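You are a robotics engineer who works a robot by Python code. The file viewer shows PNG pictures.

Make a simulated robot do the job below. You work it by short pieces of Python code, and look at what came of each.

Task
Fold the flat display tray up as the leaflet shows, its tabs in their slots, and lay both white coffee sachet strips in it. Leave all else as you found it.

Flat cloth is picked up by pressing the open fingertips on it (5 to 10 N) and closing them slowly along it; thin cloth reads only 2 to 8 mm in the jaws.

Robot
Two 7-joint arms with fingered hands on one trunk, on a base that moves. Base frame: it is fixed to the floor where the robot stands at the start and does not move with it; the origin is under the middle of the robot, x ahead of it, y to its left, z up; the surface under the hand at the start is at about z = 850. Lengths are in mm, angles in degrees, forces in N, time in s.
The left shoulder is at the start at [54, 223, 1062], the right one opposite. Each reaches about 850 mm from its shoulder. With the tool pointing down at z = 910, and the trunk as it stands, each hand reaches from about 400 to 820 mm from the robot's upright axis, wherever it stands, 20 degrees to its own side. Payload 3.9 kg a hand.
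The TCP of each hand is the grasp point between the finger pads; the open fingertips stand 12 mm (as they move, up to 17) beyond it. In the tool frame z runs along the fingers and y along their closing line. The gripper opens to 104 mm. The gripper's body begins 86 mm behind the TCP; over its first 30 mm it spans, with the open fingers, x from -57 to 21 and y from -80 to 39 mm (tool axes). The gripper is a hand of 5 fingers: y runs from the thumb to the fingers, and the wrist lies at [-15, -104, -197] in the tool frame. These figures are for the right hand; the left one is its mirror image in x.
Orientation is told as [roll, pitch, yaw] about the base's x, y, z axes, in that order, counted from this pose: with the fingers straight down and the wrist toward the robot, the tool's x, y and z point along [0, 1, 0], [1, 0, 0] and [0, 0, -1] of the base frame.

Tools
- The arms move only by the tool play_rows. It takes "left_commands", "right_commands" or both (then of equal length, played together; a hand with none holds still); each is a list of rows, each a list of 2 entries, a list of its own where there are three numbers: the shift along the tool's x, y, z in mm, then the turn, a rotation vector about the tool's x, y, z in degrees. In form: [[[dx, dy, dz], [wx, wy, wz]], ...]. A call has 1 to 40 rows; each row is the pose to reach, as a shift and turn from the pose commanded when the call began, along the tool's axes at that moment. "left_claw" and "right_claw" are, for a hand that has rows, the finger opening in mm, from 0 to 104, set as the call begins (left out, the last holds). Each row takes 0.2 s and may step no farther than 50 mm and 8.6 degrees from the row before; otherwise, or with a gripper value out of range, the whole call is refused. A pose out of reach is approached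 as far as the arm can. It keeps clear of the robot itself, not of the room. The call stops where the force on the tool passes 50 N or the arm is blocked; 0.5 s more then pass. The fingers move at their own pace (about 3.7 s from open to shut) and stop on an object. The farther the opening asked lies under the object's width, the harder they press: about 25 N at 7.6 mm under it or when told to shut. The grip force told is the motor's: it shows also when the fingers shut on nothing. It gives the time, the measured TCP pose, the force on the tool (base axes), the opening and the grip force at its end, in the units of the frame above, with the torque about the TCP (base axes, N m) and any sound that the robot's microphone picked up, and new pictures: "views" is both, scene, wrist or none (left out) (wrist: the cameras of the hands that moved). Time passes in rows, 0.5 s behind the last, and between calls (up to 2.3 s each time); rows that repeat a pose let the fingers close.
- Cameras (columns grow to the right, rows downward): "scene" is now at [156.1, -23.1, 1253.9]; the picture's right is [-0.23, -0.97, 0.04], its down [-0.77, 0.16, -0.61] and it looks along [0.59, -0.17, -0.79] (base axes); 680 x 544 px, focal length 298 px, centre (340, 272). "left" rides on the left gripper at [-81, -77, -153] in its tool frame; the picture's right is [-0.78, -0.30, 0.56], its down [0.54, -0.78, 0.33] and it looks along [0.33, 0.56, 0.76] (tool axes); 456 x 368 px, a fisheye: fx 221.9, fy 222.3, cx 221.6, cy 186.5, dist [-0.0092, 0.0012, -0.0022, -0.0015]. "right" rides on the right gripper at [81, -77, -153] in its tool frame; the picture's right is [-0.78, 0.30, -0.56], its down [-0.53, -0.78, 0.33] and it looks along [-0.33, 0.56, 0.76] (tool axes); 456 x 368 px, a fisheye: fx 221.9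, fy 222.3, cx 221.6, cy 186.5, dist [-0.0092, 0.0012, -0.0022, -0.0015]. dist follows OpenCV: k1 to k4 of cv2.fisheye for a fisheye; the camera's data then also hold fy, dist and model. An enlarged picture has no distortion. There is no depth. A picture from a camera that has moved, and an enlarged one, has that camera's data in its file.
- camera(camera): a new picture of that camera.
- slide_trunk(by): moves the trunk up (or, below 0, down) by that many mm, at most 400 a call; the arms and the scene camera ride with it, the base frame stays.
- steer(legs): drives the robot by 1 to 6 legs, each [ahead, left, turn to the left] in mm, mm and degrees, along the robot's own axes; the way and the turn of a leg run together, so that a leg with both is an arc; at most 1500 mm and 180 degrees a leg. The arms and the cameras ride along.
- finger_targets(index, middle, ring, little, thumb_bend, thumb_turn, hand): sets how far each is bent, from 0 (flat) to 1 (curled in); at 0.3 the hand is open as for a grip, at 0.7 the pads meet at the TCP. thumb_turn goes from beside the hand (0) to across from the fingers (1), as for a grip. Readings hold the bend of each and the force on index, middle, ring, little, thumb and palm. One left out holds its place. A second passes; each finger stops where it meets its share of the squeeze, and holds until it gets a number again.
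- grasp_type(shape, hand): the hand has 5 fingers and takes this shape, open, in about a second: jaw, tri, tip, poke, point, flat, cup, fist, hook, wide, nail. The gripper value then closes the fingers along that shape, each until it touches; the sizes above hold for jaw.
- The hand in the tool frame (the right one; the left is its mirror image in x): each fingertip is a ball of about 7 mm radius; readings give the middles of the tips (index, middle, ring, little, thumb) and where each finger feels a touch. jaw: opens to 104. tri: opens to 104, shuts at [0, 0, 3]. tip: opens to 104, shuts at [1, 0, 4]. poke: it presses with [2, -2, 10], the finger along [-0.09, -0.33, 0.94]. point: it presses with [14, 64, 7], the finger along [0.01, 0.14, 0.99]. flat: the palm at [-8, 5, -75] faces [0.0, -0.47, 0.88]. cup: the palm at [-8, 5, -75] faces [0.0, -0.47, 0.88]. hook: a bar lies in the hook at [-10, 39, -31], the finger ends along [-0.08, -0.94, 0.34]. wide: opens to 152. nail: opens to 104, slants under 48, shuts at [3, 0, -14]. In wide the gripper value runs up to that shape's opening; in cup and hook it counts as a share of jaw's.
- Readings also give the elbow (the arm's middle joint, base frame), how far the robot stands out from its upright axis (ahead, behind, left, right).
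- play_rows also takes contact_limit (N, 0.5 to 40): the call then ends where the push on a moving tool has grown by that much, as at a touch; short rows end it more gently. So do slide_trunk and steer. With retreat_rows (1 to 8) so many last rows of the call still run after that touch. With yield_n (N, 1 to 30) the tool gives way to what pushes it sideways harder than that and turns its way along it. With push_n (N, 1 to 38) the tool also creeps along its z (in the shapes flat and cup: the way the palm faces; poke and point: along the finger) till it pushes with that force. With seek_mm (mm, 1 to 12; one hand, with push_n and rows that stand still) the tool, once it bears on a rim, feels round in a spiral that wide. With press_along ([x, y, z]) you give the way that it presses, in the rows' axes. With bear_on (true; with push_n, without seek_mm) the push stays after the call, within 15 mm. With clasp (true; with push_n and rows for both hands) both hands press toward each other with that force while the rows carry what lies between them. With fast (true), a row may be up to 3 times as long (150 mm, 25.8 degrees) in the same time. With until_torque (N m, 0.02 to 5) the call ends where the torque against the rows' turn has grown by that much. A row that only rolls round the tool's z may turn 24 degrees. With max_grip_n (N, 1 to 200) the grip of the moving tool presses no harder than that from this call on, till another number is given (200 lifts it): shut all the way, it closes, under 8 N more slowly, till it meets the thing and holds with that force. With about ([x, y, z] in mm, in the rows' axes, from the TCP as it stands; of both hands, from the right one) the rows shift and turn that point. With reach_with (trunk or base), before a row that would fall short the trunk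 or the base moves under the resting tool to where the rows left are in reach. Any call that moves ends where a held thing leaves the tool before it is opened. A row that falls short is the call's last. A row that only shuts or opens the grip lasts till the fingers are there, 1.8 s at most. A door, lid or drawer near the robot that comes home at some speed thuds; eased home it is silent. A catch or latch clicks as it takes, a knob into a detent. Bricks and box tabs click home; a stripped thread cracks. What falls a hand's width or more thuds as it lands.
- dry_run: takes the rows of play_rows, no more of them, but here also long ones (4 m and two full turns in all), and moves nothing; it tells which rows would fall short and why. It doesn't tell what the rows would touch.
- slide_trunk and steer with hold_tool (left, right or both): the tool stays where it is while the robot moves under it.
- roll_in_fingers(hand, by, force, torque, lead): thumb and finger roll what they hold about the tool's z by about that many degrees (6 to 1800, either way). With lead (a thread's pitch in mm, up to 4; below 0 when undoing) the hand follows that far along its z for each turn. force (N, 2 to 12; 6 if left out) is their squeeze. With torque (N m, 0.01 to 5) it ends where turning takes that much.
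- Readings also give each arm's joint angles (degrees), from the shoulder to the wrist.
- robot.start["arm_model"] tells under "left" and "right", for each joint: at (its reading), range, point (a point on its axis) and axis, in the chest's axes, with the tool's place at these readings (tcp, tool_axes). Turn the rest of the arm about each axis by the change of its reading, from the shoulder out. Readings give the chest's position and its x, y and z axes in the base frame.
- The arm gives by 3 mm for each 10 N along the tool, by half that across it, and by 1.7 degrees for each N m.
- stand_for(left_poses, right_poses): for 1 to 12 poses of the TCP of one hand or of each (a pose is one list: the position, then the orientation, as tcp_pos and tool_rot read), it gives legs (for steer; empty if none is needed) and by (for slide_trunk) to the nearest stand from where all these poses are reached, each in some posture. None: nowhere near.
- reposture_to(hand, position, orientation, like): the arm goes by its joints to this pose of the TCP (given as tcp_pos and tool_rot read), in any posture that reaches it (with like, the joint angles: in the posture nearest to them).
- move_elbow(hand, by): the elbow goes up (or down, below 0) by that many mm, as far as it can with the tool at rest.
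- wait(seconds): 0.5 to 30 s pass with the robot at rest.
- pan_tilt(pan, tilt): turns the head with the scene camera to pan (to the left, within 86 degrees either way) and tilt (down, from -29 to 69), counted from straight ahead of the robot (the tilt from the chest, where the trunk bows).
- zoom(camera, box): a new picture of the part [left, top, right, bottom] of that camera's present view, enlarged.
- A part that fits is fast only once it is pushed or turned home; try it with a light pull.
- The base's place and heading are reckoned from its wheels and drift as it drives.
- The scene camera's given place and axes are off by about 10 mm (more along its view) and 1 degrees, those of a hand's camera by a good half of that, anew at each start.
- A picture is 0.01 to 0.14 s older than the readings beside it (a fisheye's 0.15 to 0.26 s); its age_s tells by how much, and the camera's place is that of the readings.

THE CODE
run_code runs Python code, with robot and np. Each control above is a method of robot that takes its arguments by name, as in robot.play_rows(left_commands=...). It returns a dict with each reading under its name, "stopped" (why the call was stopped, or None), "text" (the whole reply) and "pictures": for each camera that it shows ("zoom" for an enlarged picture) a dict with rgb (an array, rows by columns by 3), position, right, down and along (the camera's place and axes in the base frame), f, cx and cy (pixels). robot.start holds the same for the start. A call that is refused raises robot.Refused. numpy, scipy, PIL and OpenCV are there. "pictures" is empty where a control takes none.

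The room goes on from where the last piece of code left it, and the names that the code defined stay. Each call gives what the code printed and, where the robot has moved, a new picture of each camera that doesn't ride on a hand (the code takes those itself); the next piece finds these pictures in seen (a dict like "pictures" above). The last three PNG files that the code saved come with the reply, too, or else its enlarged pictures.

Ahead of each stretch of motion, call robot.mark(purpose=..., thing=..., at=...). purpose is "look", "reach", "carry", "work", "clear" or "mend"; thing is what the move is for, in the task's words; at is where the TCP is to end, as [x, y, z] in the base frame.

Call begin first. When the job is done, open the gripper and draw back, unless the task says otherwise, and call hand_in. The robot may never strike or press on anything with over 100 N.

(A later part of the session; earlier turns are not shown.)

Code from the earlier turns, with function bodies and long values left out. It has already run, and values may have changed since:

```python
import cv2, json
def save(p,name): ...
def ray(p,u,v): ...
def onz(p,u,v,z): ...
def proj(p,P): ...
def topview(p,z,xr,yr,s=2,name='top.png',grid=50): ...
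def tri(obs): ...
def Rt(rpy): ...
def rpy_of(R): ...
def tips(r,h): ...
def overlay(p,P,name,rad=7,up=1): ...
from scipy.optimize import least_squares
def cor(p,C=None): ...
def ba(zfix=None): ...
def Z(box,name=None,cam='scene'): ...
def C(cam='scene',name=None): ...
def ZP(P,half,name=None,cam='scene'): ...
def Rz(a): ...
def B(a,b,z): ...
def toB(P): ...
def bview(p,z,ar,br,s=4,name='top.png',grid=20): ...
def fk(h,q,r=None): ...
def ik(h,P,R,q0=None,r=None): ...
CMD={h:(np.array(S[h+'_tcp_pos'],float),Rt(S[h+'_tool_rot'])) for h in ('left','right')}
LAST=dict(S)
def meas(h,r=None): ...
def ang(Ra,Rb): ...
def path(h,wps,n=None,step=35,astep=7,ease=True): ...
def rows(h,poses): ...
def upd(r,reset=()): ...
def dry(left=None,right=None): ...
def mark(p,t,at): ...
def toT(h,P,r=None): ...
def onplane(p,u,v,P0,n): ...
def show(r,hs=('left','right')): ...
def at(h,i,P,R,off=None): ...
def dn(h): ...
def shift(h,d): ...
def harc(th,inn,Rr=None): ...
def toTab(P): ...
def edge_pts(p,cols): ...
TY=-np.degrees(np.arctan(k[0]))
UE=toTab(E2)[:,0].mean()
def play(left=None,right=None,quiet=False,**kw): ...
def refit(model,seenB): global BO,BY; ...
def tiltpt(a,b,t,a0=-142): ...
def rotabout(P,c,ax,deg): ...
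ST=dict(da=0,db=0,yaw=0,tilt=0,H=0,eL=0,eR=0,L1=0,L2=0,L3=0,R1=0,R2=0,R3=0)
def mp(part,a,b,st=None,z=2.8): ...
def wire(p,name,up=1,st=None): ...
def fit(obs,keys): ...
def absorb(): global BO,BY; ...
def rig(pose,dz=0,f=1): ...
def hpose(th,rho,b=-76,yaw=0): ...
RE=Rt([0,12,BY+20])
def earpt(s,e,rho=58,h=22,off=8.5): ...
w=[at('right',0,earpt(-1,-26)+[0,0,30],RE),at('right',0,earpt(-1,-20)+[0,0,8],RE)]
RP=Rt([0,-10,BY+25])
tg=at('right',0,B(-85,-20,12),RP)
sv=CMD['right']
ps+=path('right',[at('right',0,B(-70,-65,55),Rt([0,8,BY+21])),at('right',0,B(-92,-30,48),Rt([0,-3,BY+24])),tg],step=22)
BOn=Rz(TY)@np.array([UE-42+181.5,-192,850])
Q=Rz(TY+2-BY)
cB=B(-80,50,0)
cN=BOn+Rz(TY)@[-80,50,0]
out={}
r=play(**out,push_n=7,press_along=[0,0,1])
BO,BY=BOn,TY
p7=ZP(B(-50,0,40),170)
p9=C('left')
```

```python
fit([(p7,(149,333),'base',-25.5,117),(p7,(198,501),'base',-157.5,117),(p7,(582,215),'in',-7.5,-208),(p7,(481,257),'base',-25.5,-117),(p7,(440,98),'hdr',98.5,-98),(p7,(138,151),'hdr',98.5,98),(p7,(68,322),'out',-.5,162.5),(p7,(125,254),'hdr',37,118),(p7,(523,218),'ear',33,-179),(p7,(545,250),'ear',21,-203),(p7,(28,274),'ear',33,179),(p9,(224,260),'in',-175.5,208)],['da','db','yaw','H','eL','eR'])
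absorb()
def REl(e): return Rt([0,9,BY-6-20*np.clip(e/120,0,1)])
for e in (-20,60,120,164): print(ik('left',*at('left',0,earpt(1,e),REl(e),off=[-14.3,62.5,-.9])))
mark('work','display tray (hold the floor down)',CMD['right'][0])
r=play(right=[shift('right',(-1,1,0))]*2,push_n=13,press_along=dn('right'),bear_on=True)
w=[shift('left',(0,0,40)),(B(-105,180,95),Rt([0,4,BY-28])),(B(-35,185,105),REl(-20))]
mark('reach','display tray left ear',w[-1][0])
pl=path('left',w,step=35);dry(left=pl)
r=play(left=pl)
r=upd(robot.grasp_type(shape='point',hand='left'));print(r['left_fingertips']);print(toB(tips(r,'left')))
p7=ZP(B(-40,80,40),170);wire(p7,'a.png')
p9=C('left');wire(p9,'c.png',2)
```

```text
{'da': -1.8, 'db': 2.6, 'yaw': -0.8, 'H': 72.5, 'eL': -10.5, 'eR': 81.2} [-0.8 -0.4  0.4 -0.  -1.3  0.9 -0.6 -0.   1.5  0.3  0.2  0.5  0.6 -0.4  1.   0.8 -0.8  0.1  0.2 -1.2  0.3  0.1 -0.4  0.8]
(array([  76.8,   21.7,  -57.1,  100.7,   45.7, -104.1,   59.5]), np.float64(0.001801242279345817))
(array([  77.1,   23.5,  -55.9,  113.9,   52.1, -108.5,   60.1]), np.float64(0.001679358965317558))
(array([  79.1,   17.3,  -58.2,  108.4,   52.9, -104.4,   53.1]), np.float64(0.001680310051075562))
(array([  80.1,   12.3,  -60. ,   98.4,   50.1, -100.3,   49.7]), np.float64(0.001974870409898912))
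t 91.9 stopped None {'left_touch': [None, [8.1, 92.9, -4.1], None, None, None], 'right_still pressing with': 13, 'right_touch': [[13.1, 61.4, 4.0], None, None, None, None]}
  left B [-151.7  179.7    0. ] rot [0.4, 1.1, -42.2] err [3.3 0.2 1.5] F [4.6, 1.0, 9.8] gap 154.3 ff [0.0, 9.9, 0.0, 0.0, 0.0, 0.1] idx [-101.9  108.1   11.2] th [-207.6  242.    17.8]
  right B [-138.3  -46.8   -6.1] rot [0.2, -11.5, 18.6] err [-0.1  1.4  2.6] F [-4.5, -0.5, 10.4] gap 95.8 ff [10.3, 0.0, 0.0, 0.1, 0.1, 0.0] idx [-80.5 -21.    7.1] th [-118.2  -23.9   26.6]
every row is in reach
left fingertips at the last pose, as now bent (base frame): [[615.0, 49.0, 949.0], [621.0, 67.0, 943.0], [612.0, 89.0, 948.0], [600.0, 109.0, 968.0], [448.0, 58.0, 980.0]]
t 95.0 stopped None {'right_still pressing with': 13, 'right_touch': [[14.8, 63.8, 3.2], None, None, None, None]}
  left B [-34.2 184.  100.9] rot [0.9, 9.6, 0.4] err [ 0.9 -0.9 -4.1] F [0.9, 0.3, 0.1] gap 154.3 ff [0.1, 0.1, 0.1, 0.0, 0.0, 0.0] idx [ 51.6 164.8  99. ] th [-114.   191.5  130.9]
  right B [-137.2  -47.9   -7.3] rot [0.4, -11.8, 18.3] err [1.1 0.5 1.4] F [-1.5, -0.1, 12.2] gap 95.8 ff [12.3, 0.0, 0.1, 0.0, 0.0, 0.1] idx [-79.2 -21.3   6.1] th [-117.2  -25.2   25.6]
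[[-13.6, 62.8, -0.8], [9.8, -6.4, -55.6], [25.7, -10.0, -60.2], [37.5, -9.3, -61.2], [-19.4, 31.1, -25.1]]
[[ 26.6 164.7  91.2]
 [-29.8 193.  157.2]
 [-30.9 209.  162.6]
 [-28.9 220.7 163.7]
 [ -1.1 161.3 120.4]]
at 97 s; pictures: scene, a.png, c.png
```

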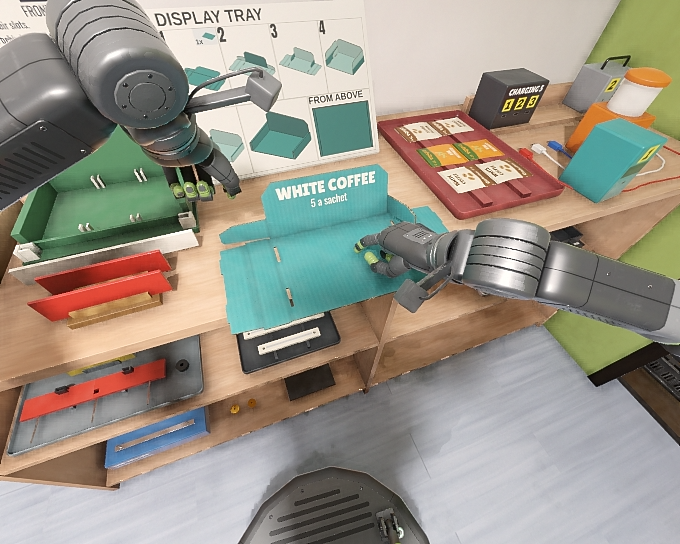

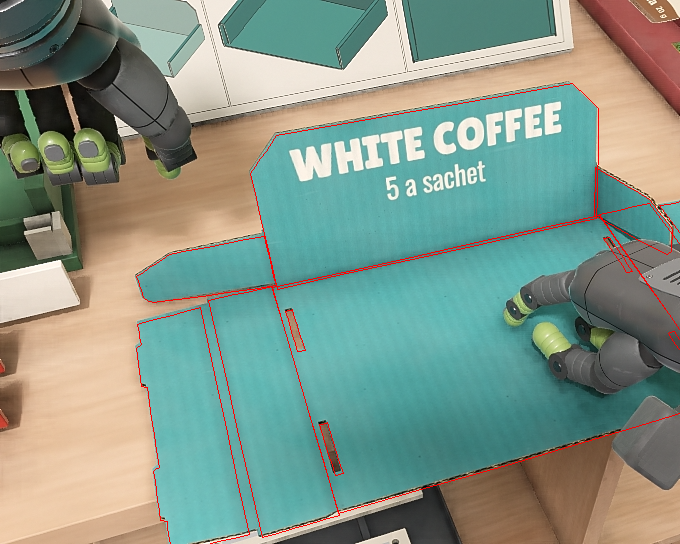

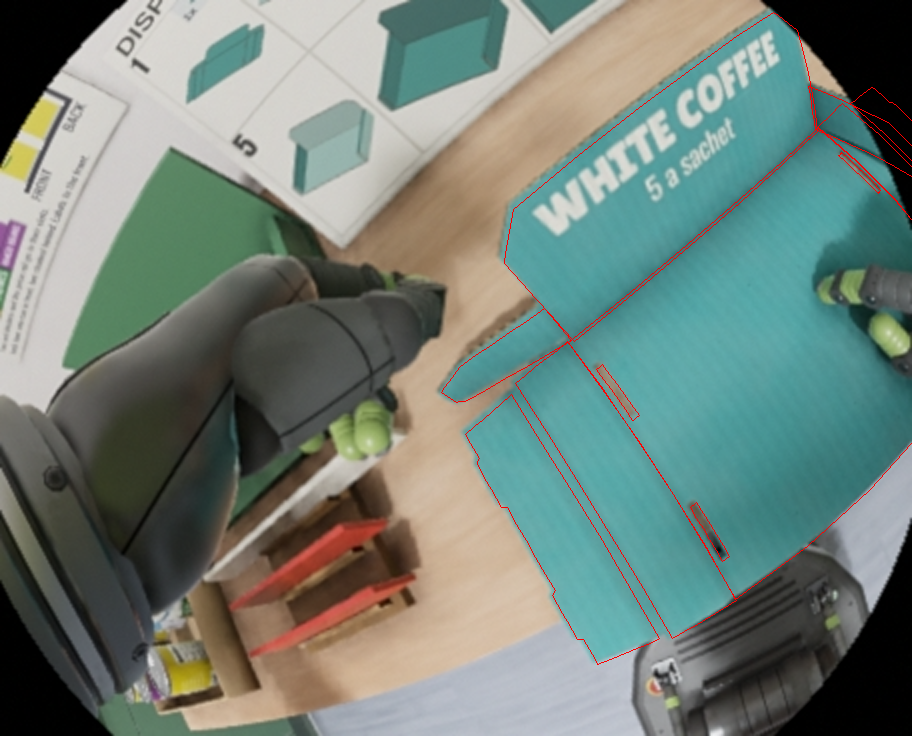

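```python
CMD['left']=meas('left');ST.update(H=70,eL=-7)
w=[at('left',0,earpt(1,-28,55)+[0,0,32],REl(0)),at('left',0,earpt(1,-22,55)+[0,0,10],REl(0))]
ps=path('left',w,step=30)
ps+=[at('left',0,earpt(1,e),REl(e)) for e in (0,18,38,58,78,98,116,132,146,158,164,164,164,152,130)]
sv=CMD['left'];CMD['left']=ps[-1]
ps+=path('left',[at('left',0,earpt(1,100)+[0,0,8],REl(120)),at('left',0,earpt(1,75)+[0,0,40],Rt([0,4,BY-35])),(B(-120,185,100),Rt([0,-3,BY-48]))],step=28);CMD['left']=sv
mark('work','display tray left ear',at('left',0,earpt(1,164),REl(164))[0])
r=play(left=ps)
mark('reach','display tray left side wall',B(-163,205,5))
r=upd(robot.grasp_type(shape='jaw',hand='left'))
ST.update(eL=80)
p7=ZP(B(-40,80,40),170);wire(p7,'a.png')
p9=ZP(B(-40,110,40),120,cam='right');wire(p9,'c.png',2)
print(toTab(mp('in',-175.5,208))[0]-UE,toTab(mp('in',-175.5,-208))[0]-UE)
```

```text
t 102.2 stopped None {'right_still pressing with': 13, 'right_touch': [[14.5, 61.0, 4.1], None, None, None, None]}
  left B [-120.9  184.4   98.2] rot [0.0, -3.0, -41.8] err [-0.9 -0.7 -1.8] F [-0.2, 0.1, 0.1] gap 0.1 ff [0.1, 0.0, 0.0, 0.1, 0.1, 0.0] idx [-89.  128.8 102.3] th [-115.   150.9  126.5]
  right B [-135.9  -47.    -6.2] rot [0.3, -12.0, 18.4] err [2.3 1.5 2.5] F [-0.9, 0.8, 13.4] gap 0.0 ff [13.0, 0.0, 0.0, 0.0, 0.1, 0.0] idx [-79.4 -20.1   6.8] th [-116.   -24.3   26.8]
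-35.00444888162957 -40.4734549114296
at 103 s; pictures: scene, a.png, c.png
```

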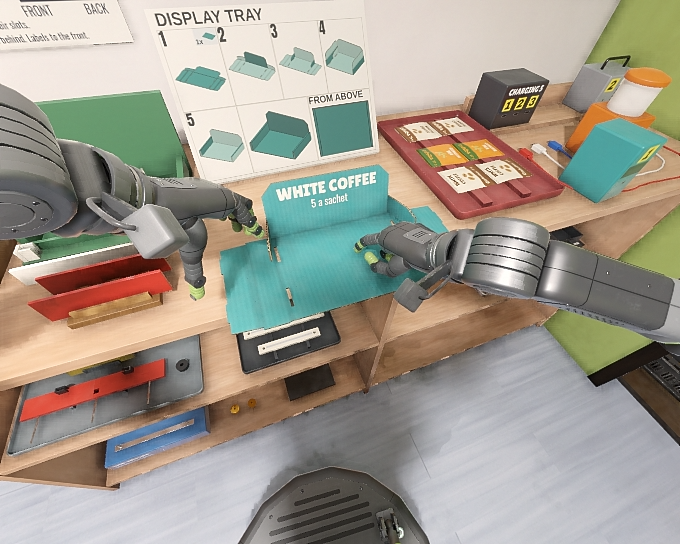

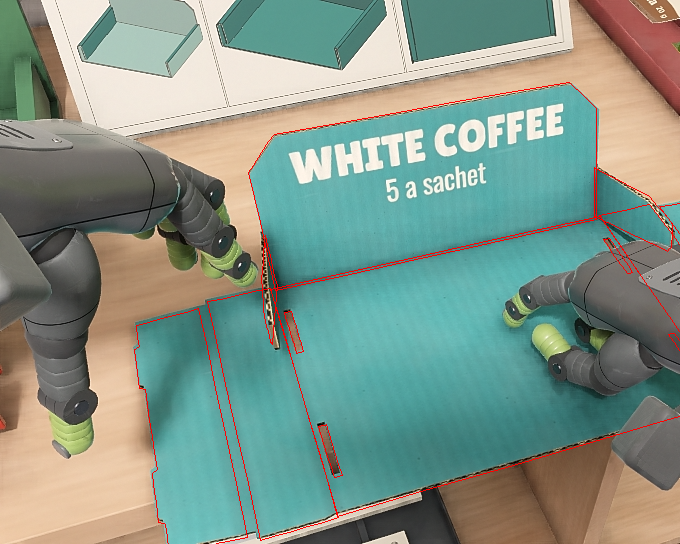

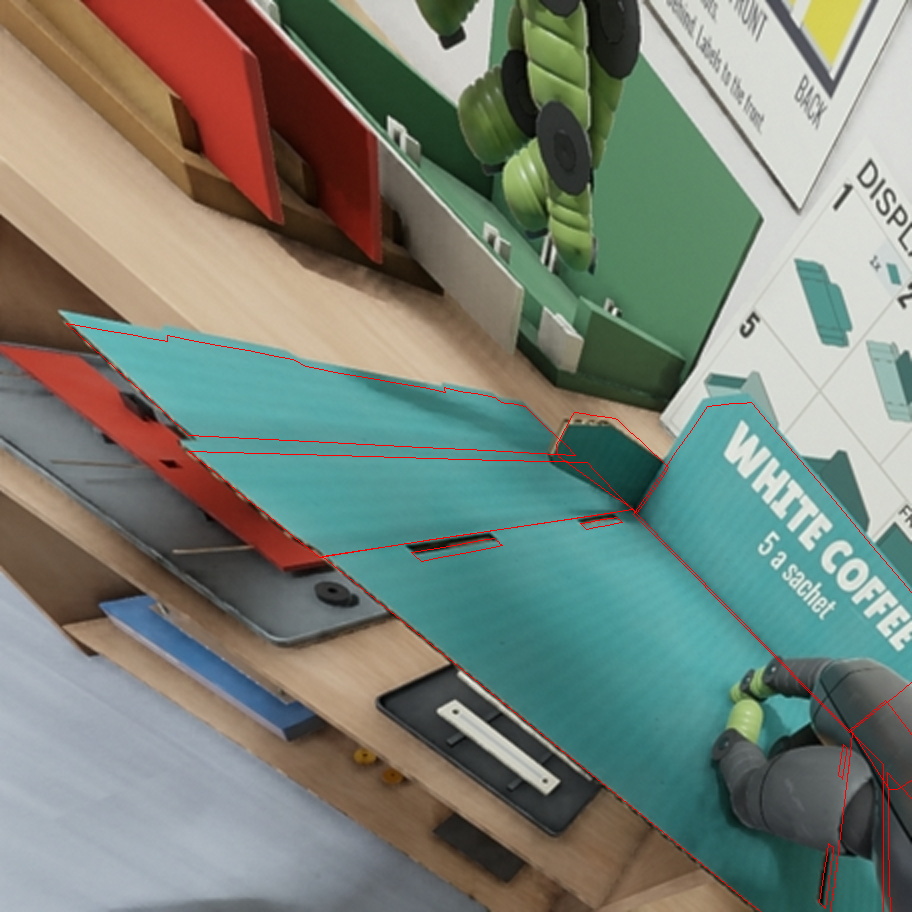

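```python
def RW(s,p,yw=82): return Rt([0,p,BY-s*yw])
TH=[0,-37.5,3]
w=[at('left',4,B(-163,232,45),RW(1,-20,76),TH),at('left',4,B(-163,226,-11),RW(1,-25),TH)]
print(ik('left',*w[-1]))
pl=path('left',w,step=22);dry(left=pl)
mark('reach','display tray left side wall',w[-1][0])
r=play(left=pl,left_claw=60);print(toB(tips(r,'left')))
p7=ZP(B(-150,200,10),90);wire(p7,'a.png')
p8=ZP(B(-160,210,0),60,cam='left');wire(p8,'b.png')
p9=ZP(B(-160,210,10),80,cam='right');wire(p9,'c.png')
```

```text
(array([ 56.4,  54.1, -54.2, 124.4,  90.3, -43.2, -22.3]), np.float64(0.0076447135976306976))
every row is in reach
left fingertips at the last pose, as now bent (base frame): [[411.0, 1.0, 878.0], [427.0, 4.0, 877.0], [441.0, 14.0, 878.0], [456.0, 26.0, 893.0], [391.0, 104.0, 830.0]]
t 105.4 stopped None {'right_still pressing with': 13, 'right_touch': [[13.7, 62.0, 4.2], None, None, None, None]}
  left B [-158.5  193.6    6.4] rot [0.4, -25.0, -75.7] err [-0.  -0.  -1.2] F [-0.3, -0.6, 0.2] gap 60.0 ff [0.0, 0.0, 0.0, 0.0, 0.0, 0.0] idx [-159.   157.7   18.4] th [-163.3  227.   -11.8]
  right B [-137.2  -46.9   -5.9] rot [0.2, -11.9, 18.3] err [1.  1.5 2.8] F [-0.9, -0.3, 11.9] gap 0.2 ff [11.8, 0.1, 0.0, 0.0, 0.1, 0.1] idx [-80.4 -20.3   7.2] th [-117.2  -24.1   27. ]
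[[-159.   157.7   18.4]
 [-142.7  160.    18.3]
 [-126.   164.7   22.5]
 [-111.4  169.5   33.8]
 [-163.3  227.   -11.8]]
at 105 s; pictures: scene, a.png, b.png, c.png
```

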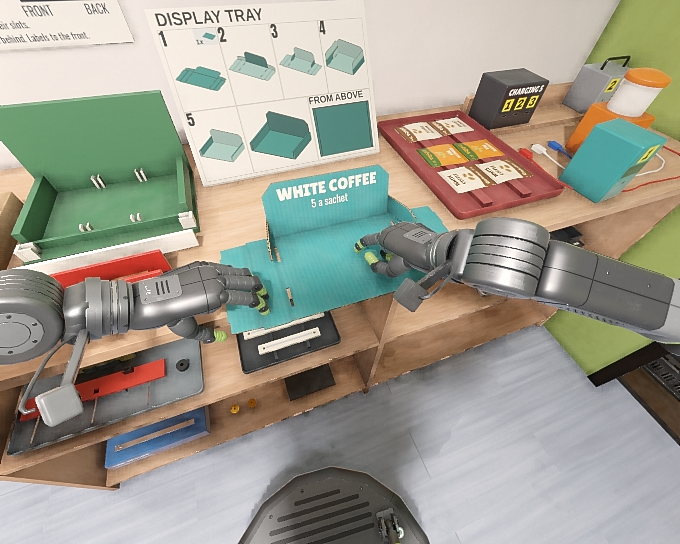

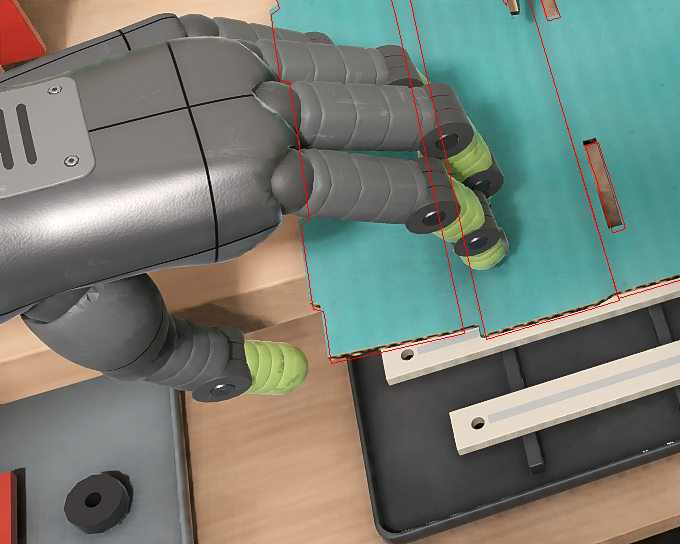

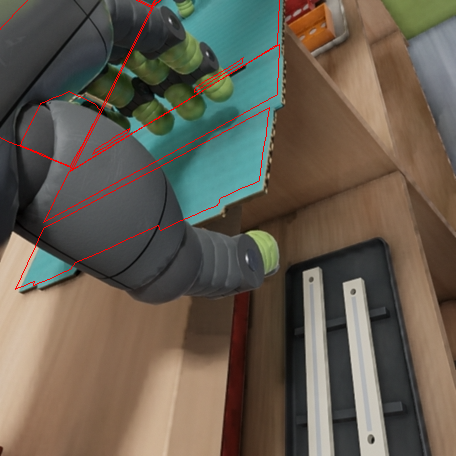

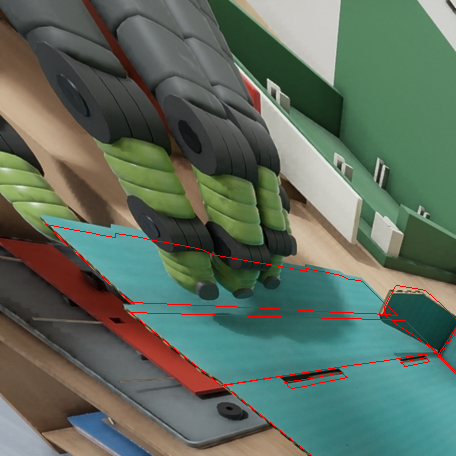

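```python
def wallpt(s,ph,rho,off,a):
    t=np.radians(ph);return B(a,s*(121+rho*np.cos(t)+off*np.sin(t)),1.4+rho*np.sin(t)-off*np.cos(t))
ps=[at('left',4,B(-162,216,-10.5),RW(1,-25)),at('left',4,B(-161,205,-9.5),RW(1,-25))]
ps+=[at('left',4,wallpt(1,ph,rho,10.5,-160),RW(1,-25+ph*0.2)) for ph,rho in [(3,79),(10,78),(20,78),(31,78),(43,78),(55,78),(66,78),(76,78),(83,78),(87,78),(87,78)]]
mark('work','display tray left side wall',ps[-1][0])
r=play(left=ps)
ST.update(L1=86,eL=88)
p7=ZP(B(-80,100,40),130);wire(p7,'a.png')
p8=ZP(B(-130,120,40),100,cam='left');wire(p8,'b.png',2)
p9=ZP(B(-110,110,40),110,cam='right');wire(p9,'c.png',2)
```

```text
t 108.3 stopped None {'left_touch': [None, None, None, None, [0.0, -31.5, 3.4]], 'right_still pressing with': 13, 'right_touch': [[15.6, 61.8, 5.0], None, None, None, None]}
  left B [-155.    98.4   84.9] rot [0.3, -7.9, -75.5] err [-0.3  0.1 -1.1] F [0.6, 1.6, -1.0] gap 59.3 ff [0.0, 0.0, 0.0, 0.0, 1.6, 0.0] idx [-155.2   60.5   85.9] th [-158.9  134.2   77.5]
  right B [-137.1  -48.8   -5.9] rot [0.3, -11.9, 18.2] err [ 1.3 -0.4  2.8] F [-1.7, -0.5, 13.1] gap 95.9 ff [12.4, 0.0, 0.1, 0.0, 0.0, 0.1] idx [-80.3 -22.3   7.3] th [-117.1  -26.1   27. ]
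at 108 s; pictures: scene, a.png, b.png, c.png
```

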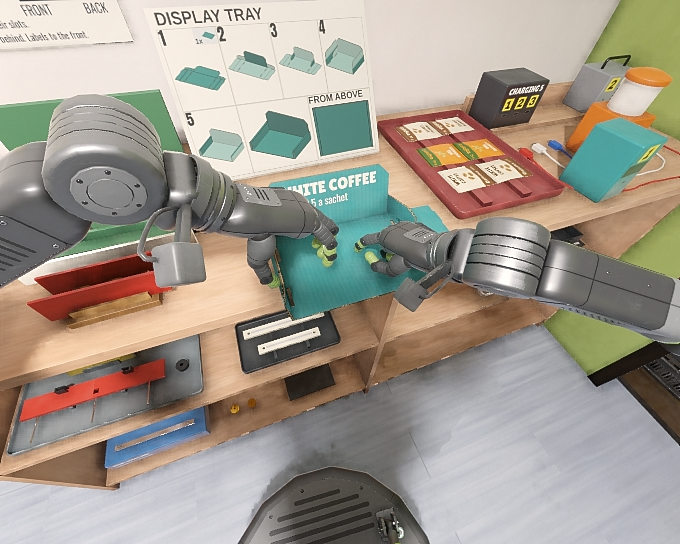

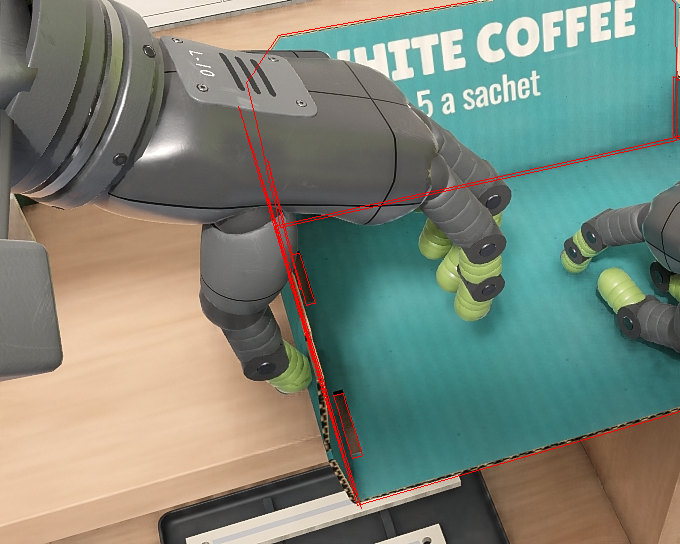

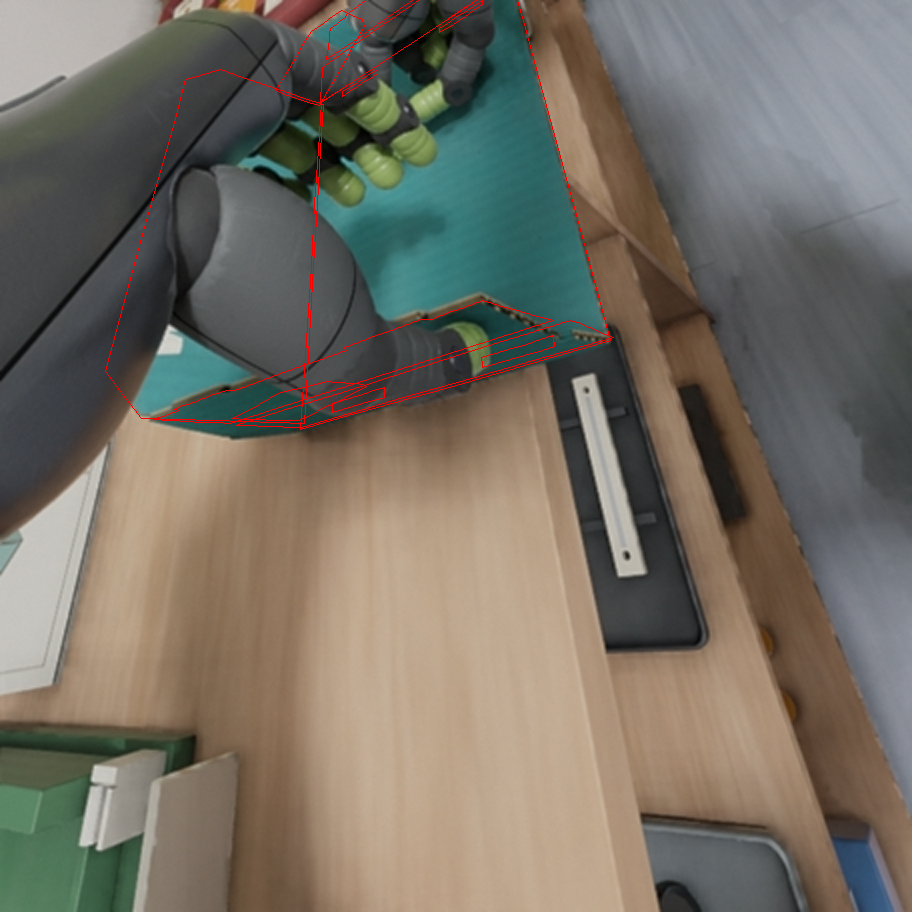

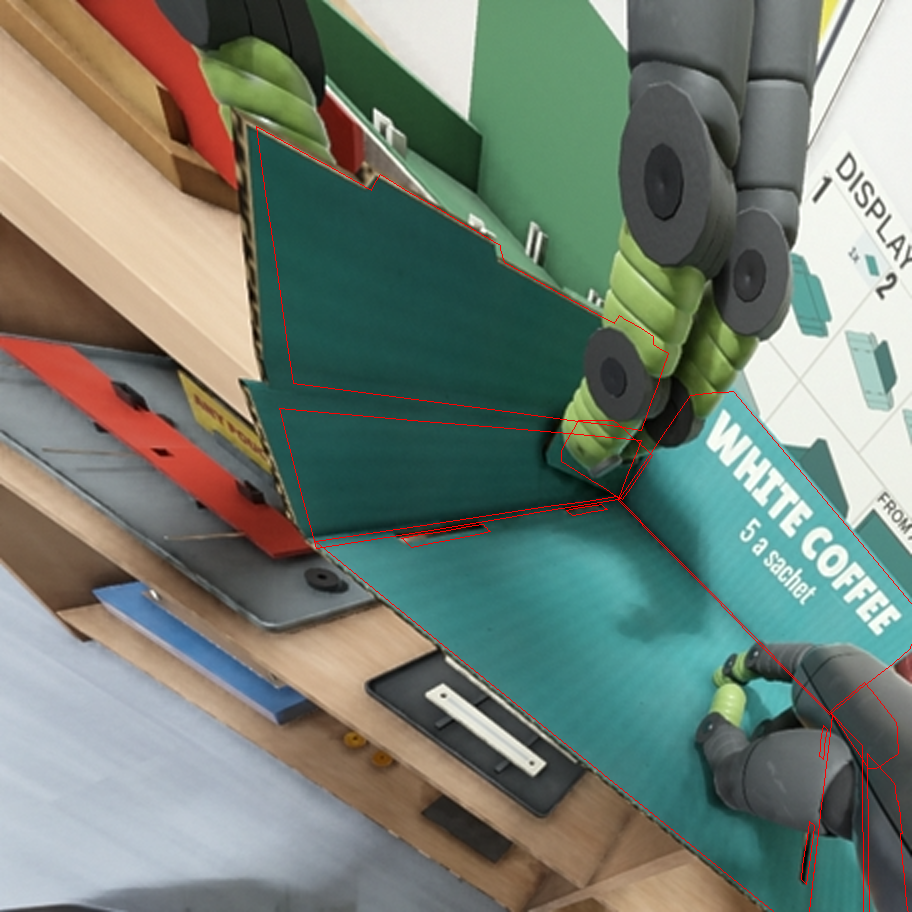

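```python
ps=[at('left',4,wallpt(1,ph,rho,10.5,-160),RW(1,-25+min(ph,87)*0.2)) for ph,rho in [(94,77.5),(100,77),(102,77),(102,77),(102,77),(95,77.5),(82,78),(68,79),(55,80),(45,82),(38,88)]]
sv=CMD['left'];CMD['left']=ps[-1]
ps+=path('left',[at('left',4,B(-168,212,62),RW(1,-17)),at('left',4,B(-168,215,95),RW(1,-17,75)),(B(-110,135,150),Rt([0,-25,BY-55]))],step=30);CMD['left']=sv
mark('work','display tray left side wall',ps[3][0])
r=play(left=ps)
mark('reach','display tray (hold floor and header)',B(-10,25,60))
r=upd(robot.grasp_type(shape='hook',hand='left'))
r=upd(robot.finger_targets(thumb_bend=0.0,thumb_turn=1,hand='left'));print(r['left_fingertips'],r['left_bend'])
ST.update(L1=45,eL=84)
p7=ZP(B(-80,100,40),130);wire(p7,'a.png')
p8=C('left');wire(p8,'b.png',2)
p9=ZP(B(-110,110,40),110,cam='right');wire(p9,'c.png',2)
```

```text
t 112.2 stopped None {'right_still pressing with': 13, 'right_touch': [[15.5, 63.4, 3.9], None, None, None, None]}
  left B [-109.2  133.9  149.6] rot [0.4, -25.2, -49.0] err [ 1.  -1.  -0.4] F [-0.2, 0.6, -0.8] gap 59.7 ff [0.0, 0.0, 0.0, 0.1, 0.1, 0.0] idx [-93.6 101.6 161.7] th [-128.2  160.4  131.4]
  right B [-137.1  -48.7   -5.9] rot [0.3, -11.9, 18.3] err [ 1.3 -0.3  2.8] F [-0.6, -0.4, 12.6] gap 95.9 ff [12.2, 0.1, 0.0, 0.1, 0.0, 0.0] idx [-80.3 -22.1   7.3] th [-117.1  -26.    27. ]
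[[-8.7, 32.9, -16.9], [10.5, 37.1, -9.8], [27.9, 31.0, -15.9], [46.9, 20.4, -31.3], [-81.0, -64.6, -35.3]] [0.59, 0.53, 0.58, 0.68, 0.17, 0.37]
at 115 s; pictures: scene, a.png, b.png, c.png
```

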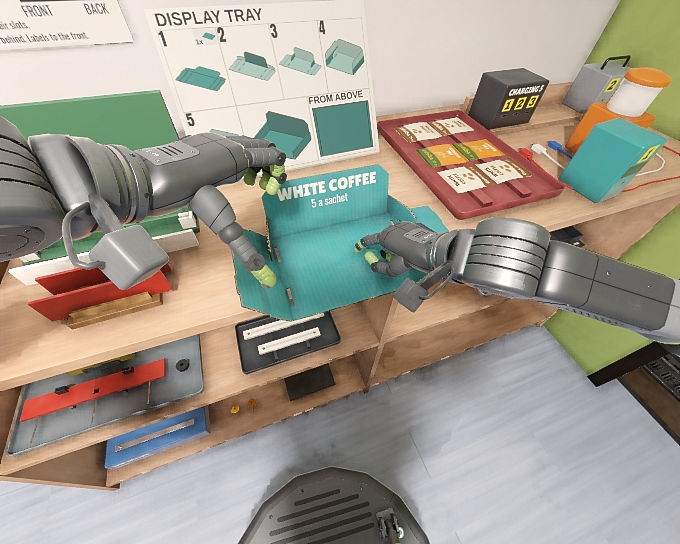

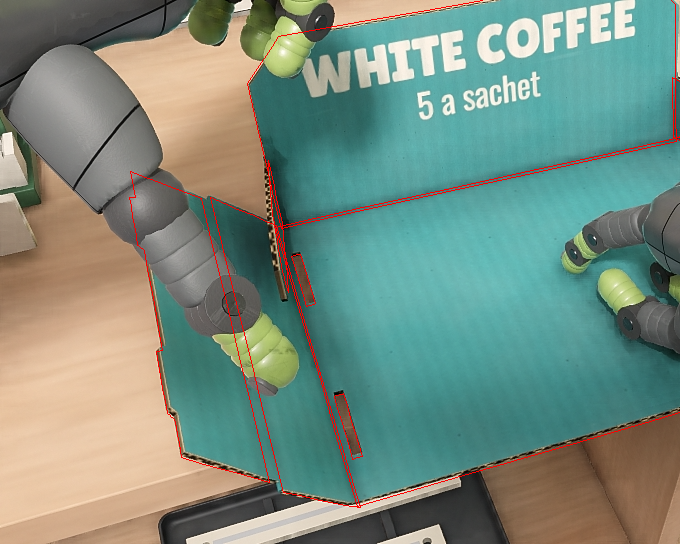

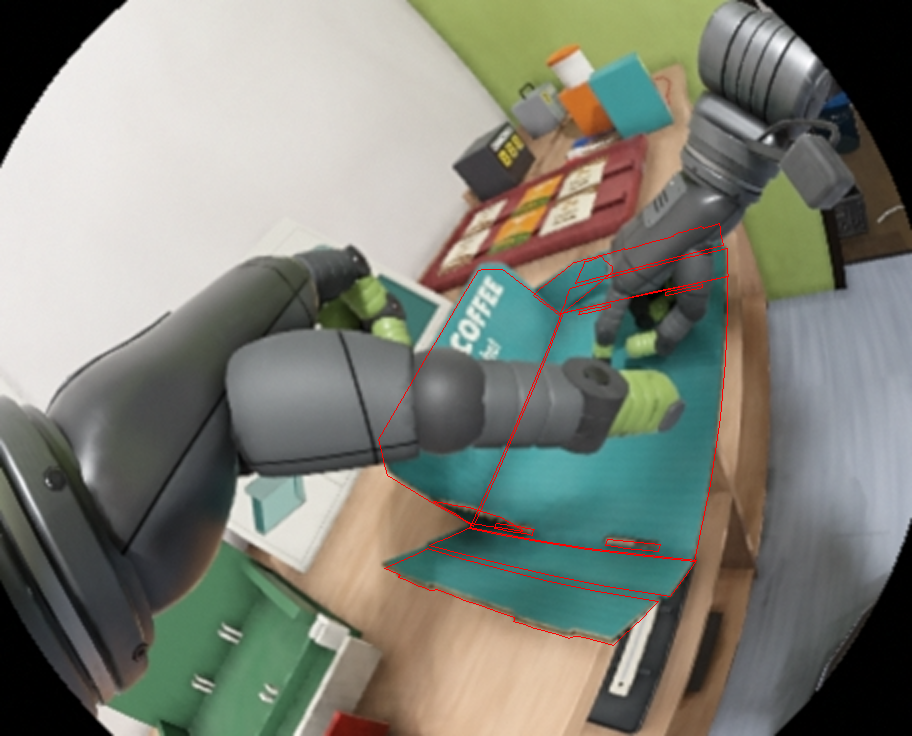

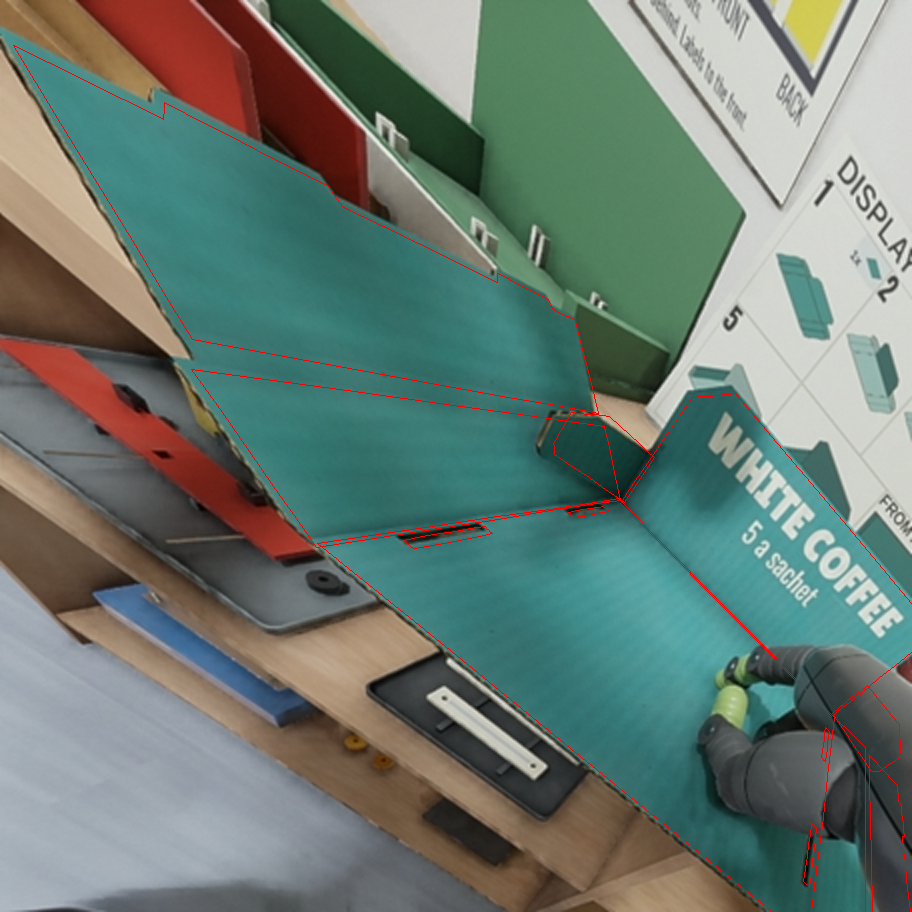

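```python
r=robot.dry_run(left_commands=[[[0,0,0],[0,0,0]]]);print(r)
import re
def nowtips(h):
    t=robot.dry_run(**{h+'_commands':[[[0,0,0],[0,0,0]]]})['text']
    W=np.array(json.loads(t[t.index('[['):]));return (W-CMD[h][0])@CMD[h][1]
print(nowtips('left'))
p8=C('left','b.png')
```

```text
{'stopped': None, 'text': 'every row is in reach\nleft fingertips at the last pose, as now bent (base frame): [[466.0, -21.0, 1028.0], [484.0, -14.0, 1024.0], [492.0, 4.0, 1027.0], [496.0, 28.0, 1036.0], [348.0, 4.0, 1003.0]]', 'every row is in reach': '', 'left fingertips at the last pose, as now bent (base frame)': [[466.0, -21.0, 1028.0], [484.0, -14.0, 1024.0], [492.0, 4.0, 1027.0], [496.0, 28.0, 1036.0], [348.0, 4.0, 1003.0]], 'pictures': {}}
[[ -8.3  32.7 -15.6]
 [  9.9  37.   -9.2]
 [ 27.8  30.8 -15.4]
 [ 46.6  20.6 -30.1]
 [-80.7 -65.2 -33.7]]
at 115 s; pictures: scene, b.png
```

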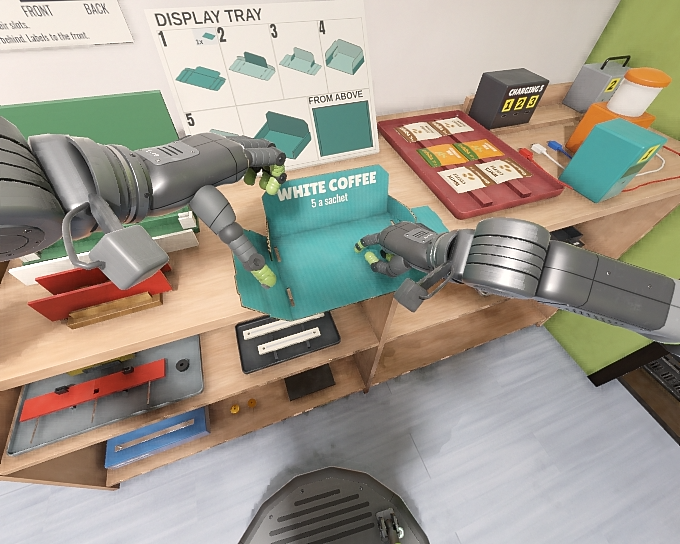

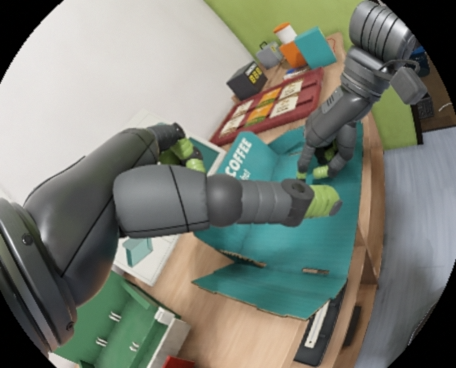

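```python
r=upd(robot.finger_targets(thumb_bend=0.22,thumb_turn=1,hand='left'));print(r['t'],r['stopped'],r['left_fingertips'],r['left_bend'],r['left_finger forces'])
p8=C('left','b.png')
```

```text
116.5 None [[-8.7, 32.9, -16.9], [10.5, 37.1, -9.8], [27.9, 31.0, -15.9], [46.9, 20.4, -31.3], [-24.3, -67.7, -2.7]] [0.59, 0.53, 0.58, 0.67, 0.25, 0.83] [0.1, 0.1, 0.1, 0.0, 0.0, 0.0]
at 117 s; pictures: scene, b.png
```

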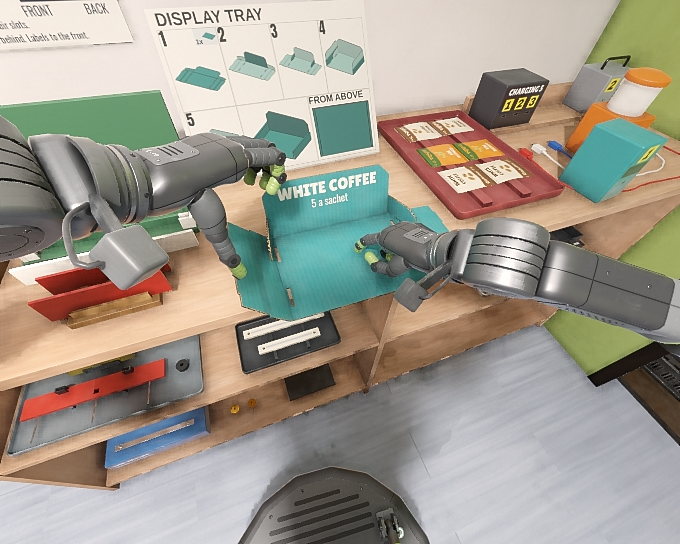

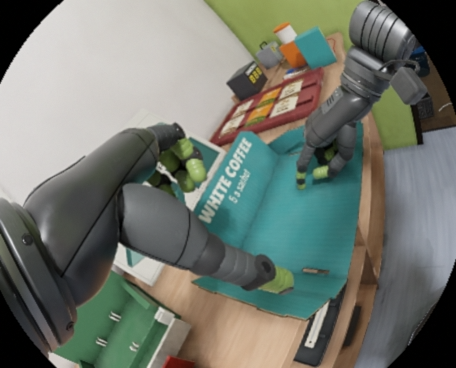

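```python
def holdR(h,yaw,dz=73):
    tp=np.array(LAST[h+'_fingertips'])
    p=least_squares(lambda p:(Rt([0,p[0],0])@(tp[0]-tp[4]))[2]-dz,[-35.]).x[0]
    return Rt([0,p,BY+yaw]),p
CMD['left']=meas('left')
RA,p=holdR('left',-38);print(p)
bi=32
w=[at('left',0,B(10,bi+15,160),RA),at('left',0,B(48,bi,122),RA),at('left',0,B(44,bi,89),RA)]
ps=path('left',w,step=30)
ps+=[at('left',0,B(a,bi,z),RA) for a,z in [(37,88),(26,88),(16,88),(11,87)]]
print(ik('left',*ps[-1]),toB(ps[-1][0]+RA@np.array(LAST['left_fingertips'][4])))
cam=lambda h,pose:pose[0]+pose[1]@np.array([-88 if h=='left' else 88,-88,-168.])
print(min(np.linalg.norm(cam('left',q)-cam('right',meas('right'))) for q in ps))
dry(left=ps)
mark('work','display tray (hold floor and header)',ps[-1][0])
r=play(left=ps)
r=play(left=[CMD['left']]*5,push_n=12,press_along=dn('left'),bear_on=True)
ST.update(H=87)
p7=ZP(B(-60,0,40),160);wire(p7,'a.png')
p8=C('left');wire(p8,'b.png',2)
p9=C('right');wire(p9,'c.png',2)
```

```text
-37.89830923764434
(array([ 65.3,  20.1, -63.3, 106.8,   9.6, -54.6,  50.7]), np.float64(0.003907521591708947)) [-54.3  63.2  14. ]
114.94803332766391
every row is in reach
left fingertips at the last pose, as now bent (base frame): [[589.0, -88.0, 937.0], [605.0, -76.0, 933.0], [607.0, -57.0, 934.0], [602.0, -31.0, 940.0], [520.0, -64.0, 864.0]]
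t 119.5 stopped None {'left_touch': [[-11.6, 30.2, -20.0], None, None, None, None], 'right_still pressing with': 13, 'right_touch': [[14.3, 61.7, 4.0], None, None, None, None]}
  left B [ 2.9 47.3 52.7] rot [-0.2, -37.8, -31.5] err [-1.  -1.2 -0.8] F [1.3, 0.5, 0.3] gap 85.7 ff [0.9, 0.0, 0.1, 0.0, 0.0, 0.0] idx [11.  31.3 87. ] th [-39.5  78.8  12.5]
  right B [-136.8  -48.7   -5.8] rot [0.2, -12.0, 18.3] err [ 1.6 -0.3  2.9] F [0.3, 0.8, 13.9] gap 96.1 ff [13.4, 0.0, 0.0, 0.0, 0.0, 0.0] idx [-80.1 -22.1   7.4] th [-116.9  -26.    27.1]
t 121.1 stopped None {'left_mean force': [-0.48, 1.72, 9.33], 'left_still pressing with': 12, 'left_touch': [[-11.8, 29.7, -20.2], None, None, None, [-4.6, -71.0, 5.7]], 'right_mean force': [-0.25, 0.17, 12.71], 'right_still pressing with': 13, 'right_touch': [[14.1, 63.6, 4.2], None, None, None, None]}
  left B [ 2.5 49.2 49.7] rot [0.0, -37.1, -31.8] err [-1.6  0.6  3.1] F [-1.1, 3.6, 12.5] gap 82.7 ff [0.5, 0.0, 0.0, 0.1, 11.6, 0.1] idx [10.8 32.8 83.8] th [-36.2  78.2  12. ]
  right B [-138.1  -47.8   -4.7] rot [0.1, -11.9, 18.1] err [0.2 0.5 4. ] F [0.1, -0.1, 12.4] gap 96.1 ff [12.4, 0.0, 0.0, 0.0, 0.1, 0.0] idx [-80.7 -22.    8.2] th [-118.   -25.    28.2]
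at 121 s; pictures: scene, a.png, b.png, c.png
```

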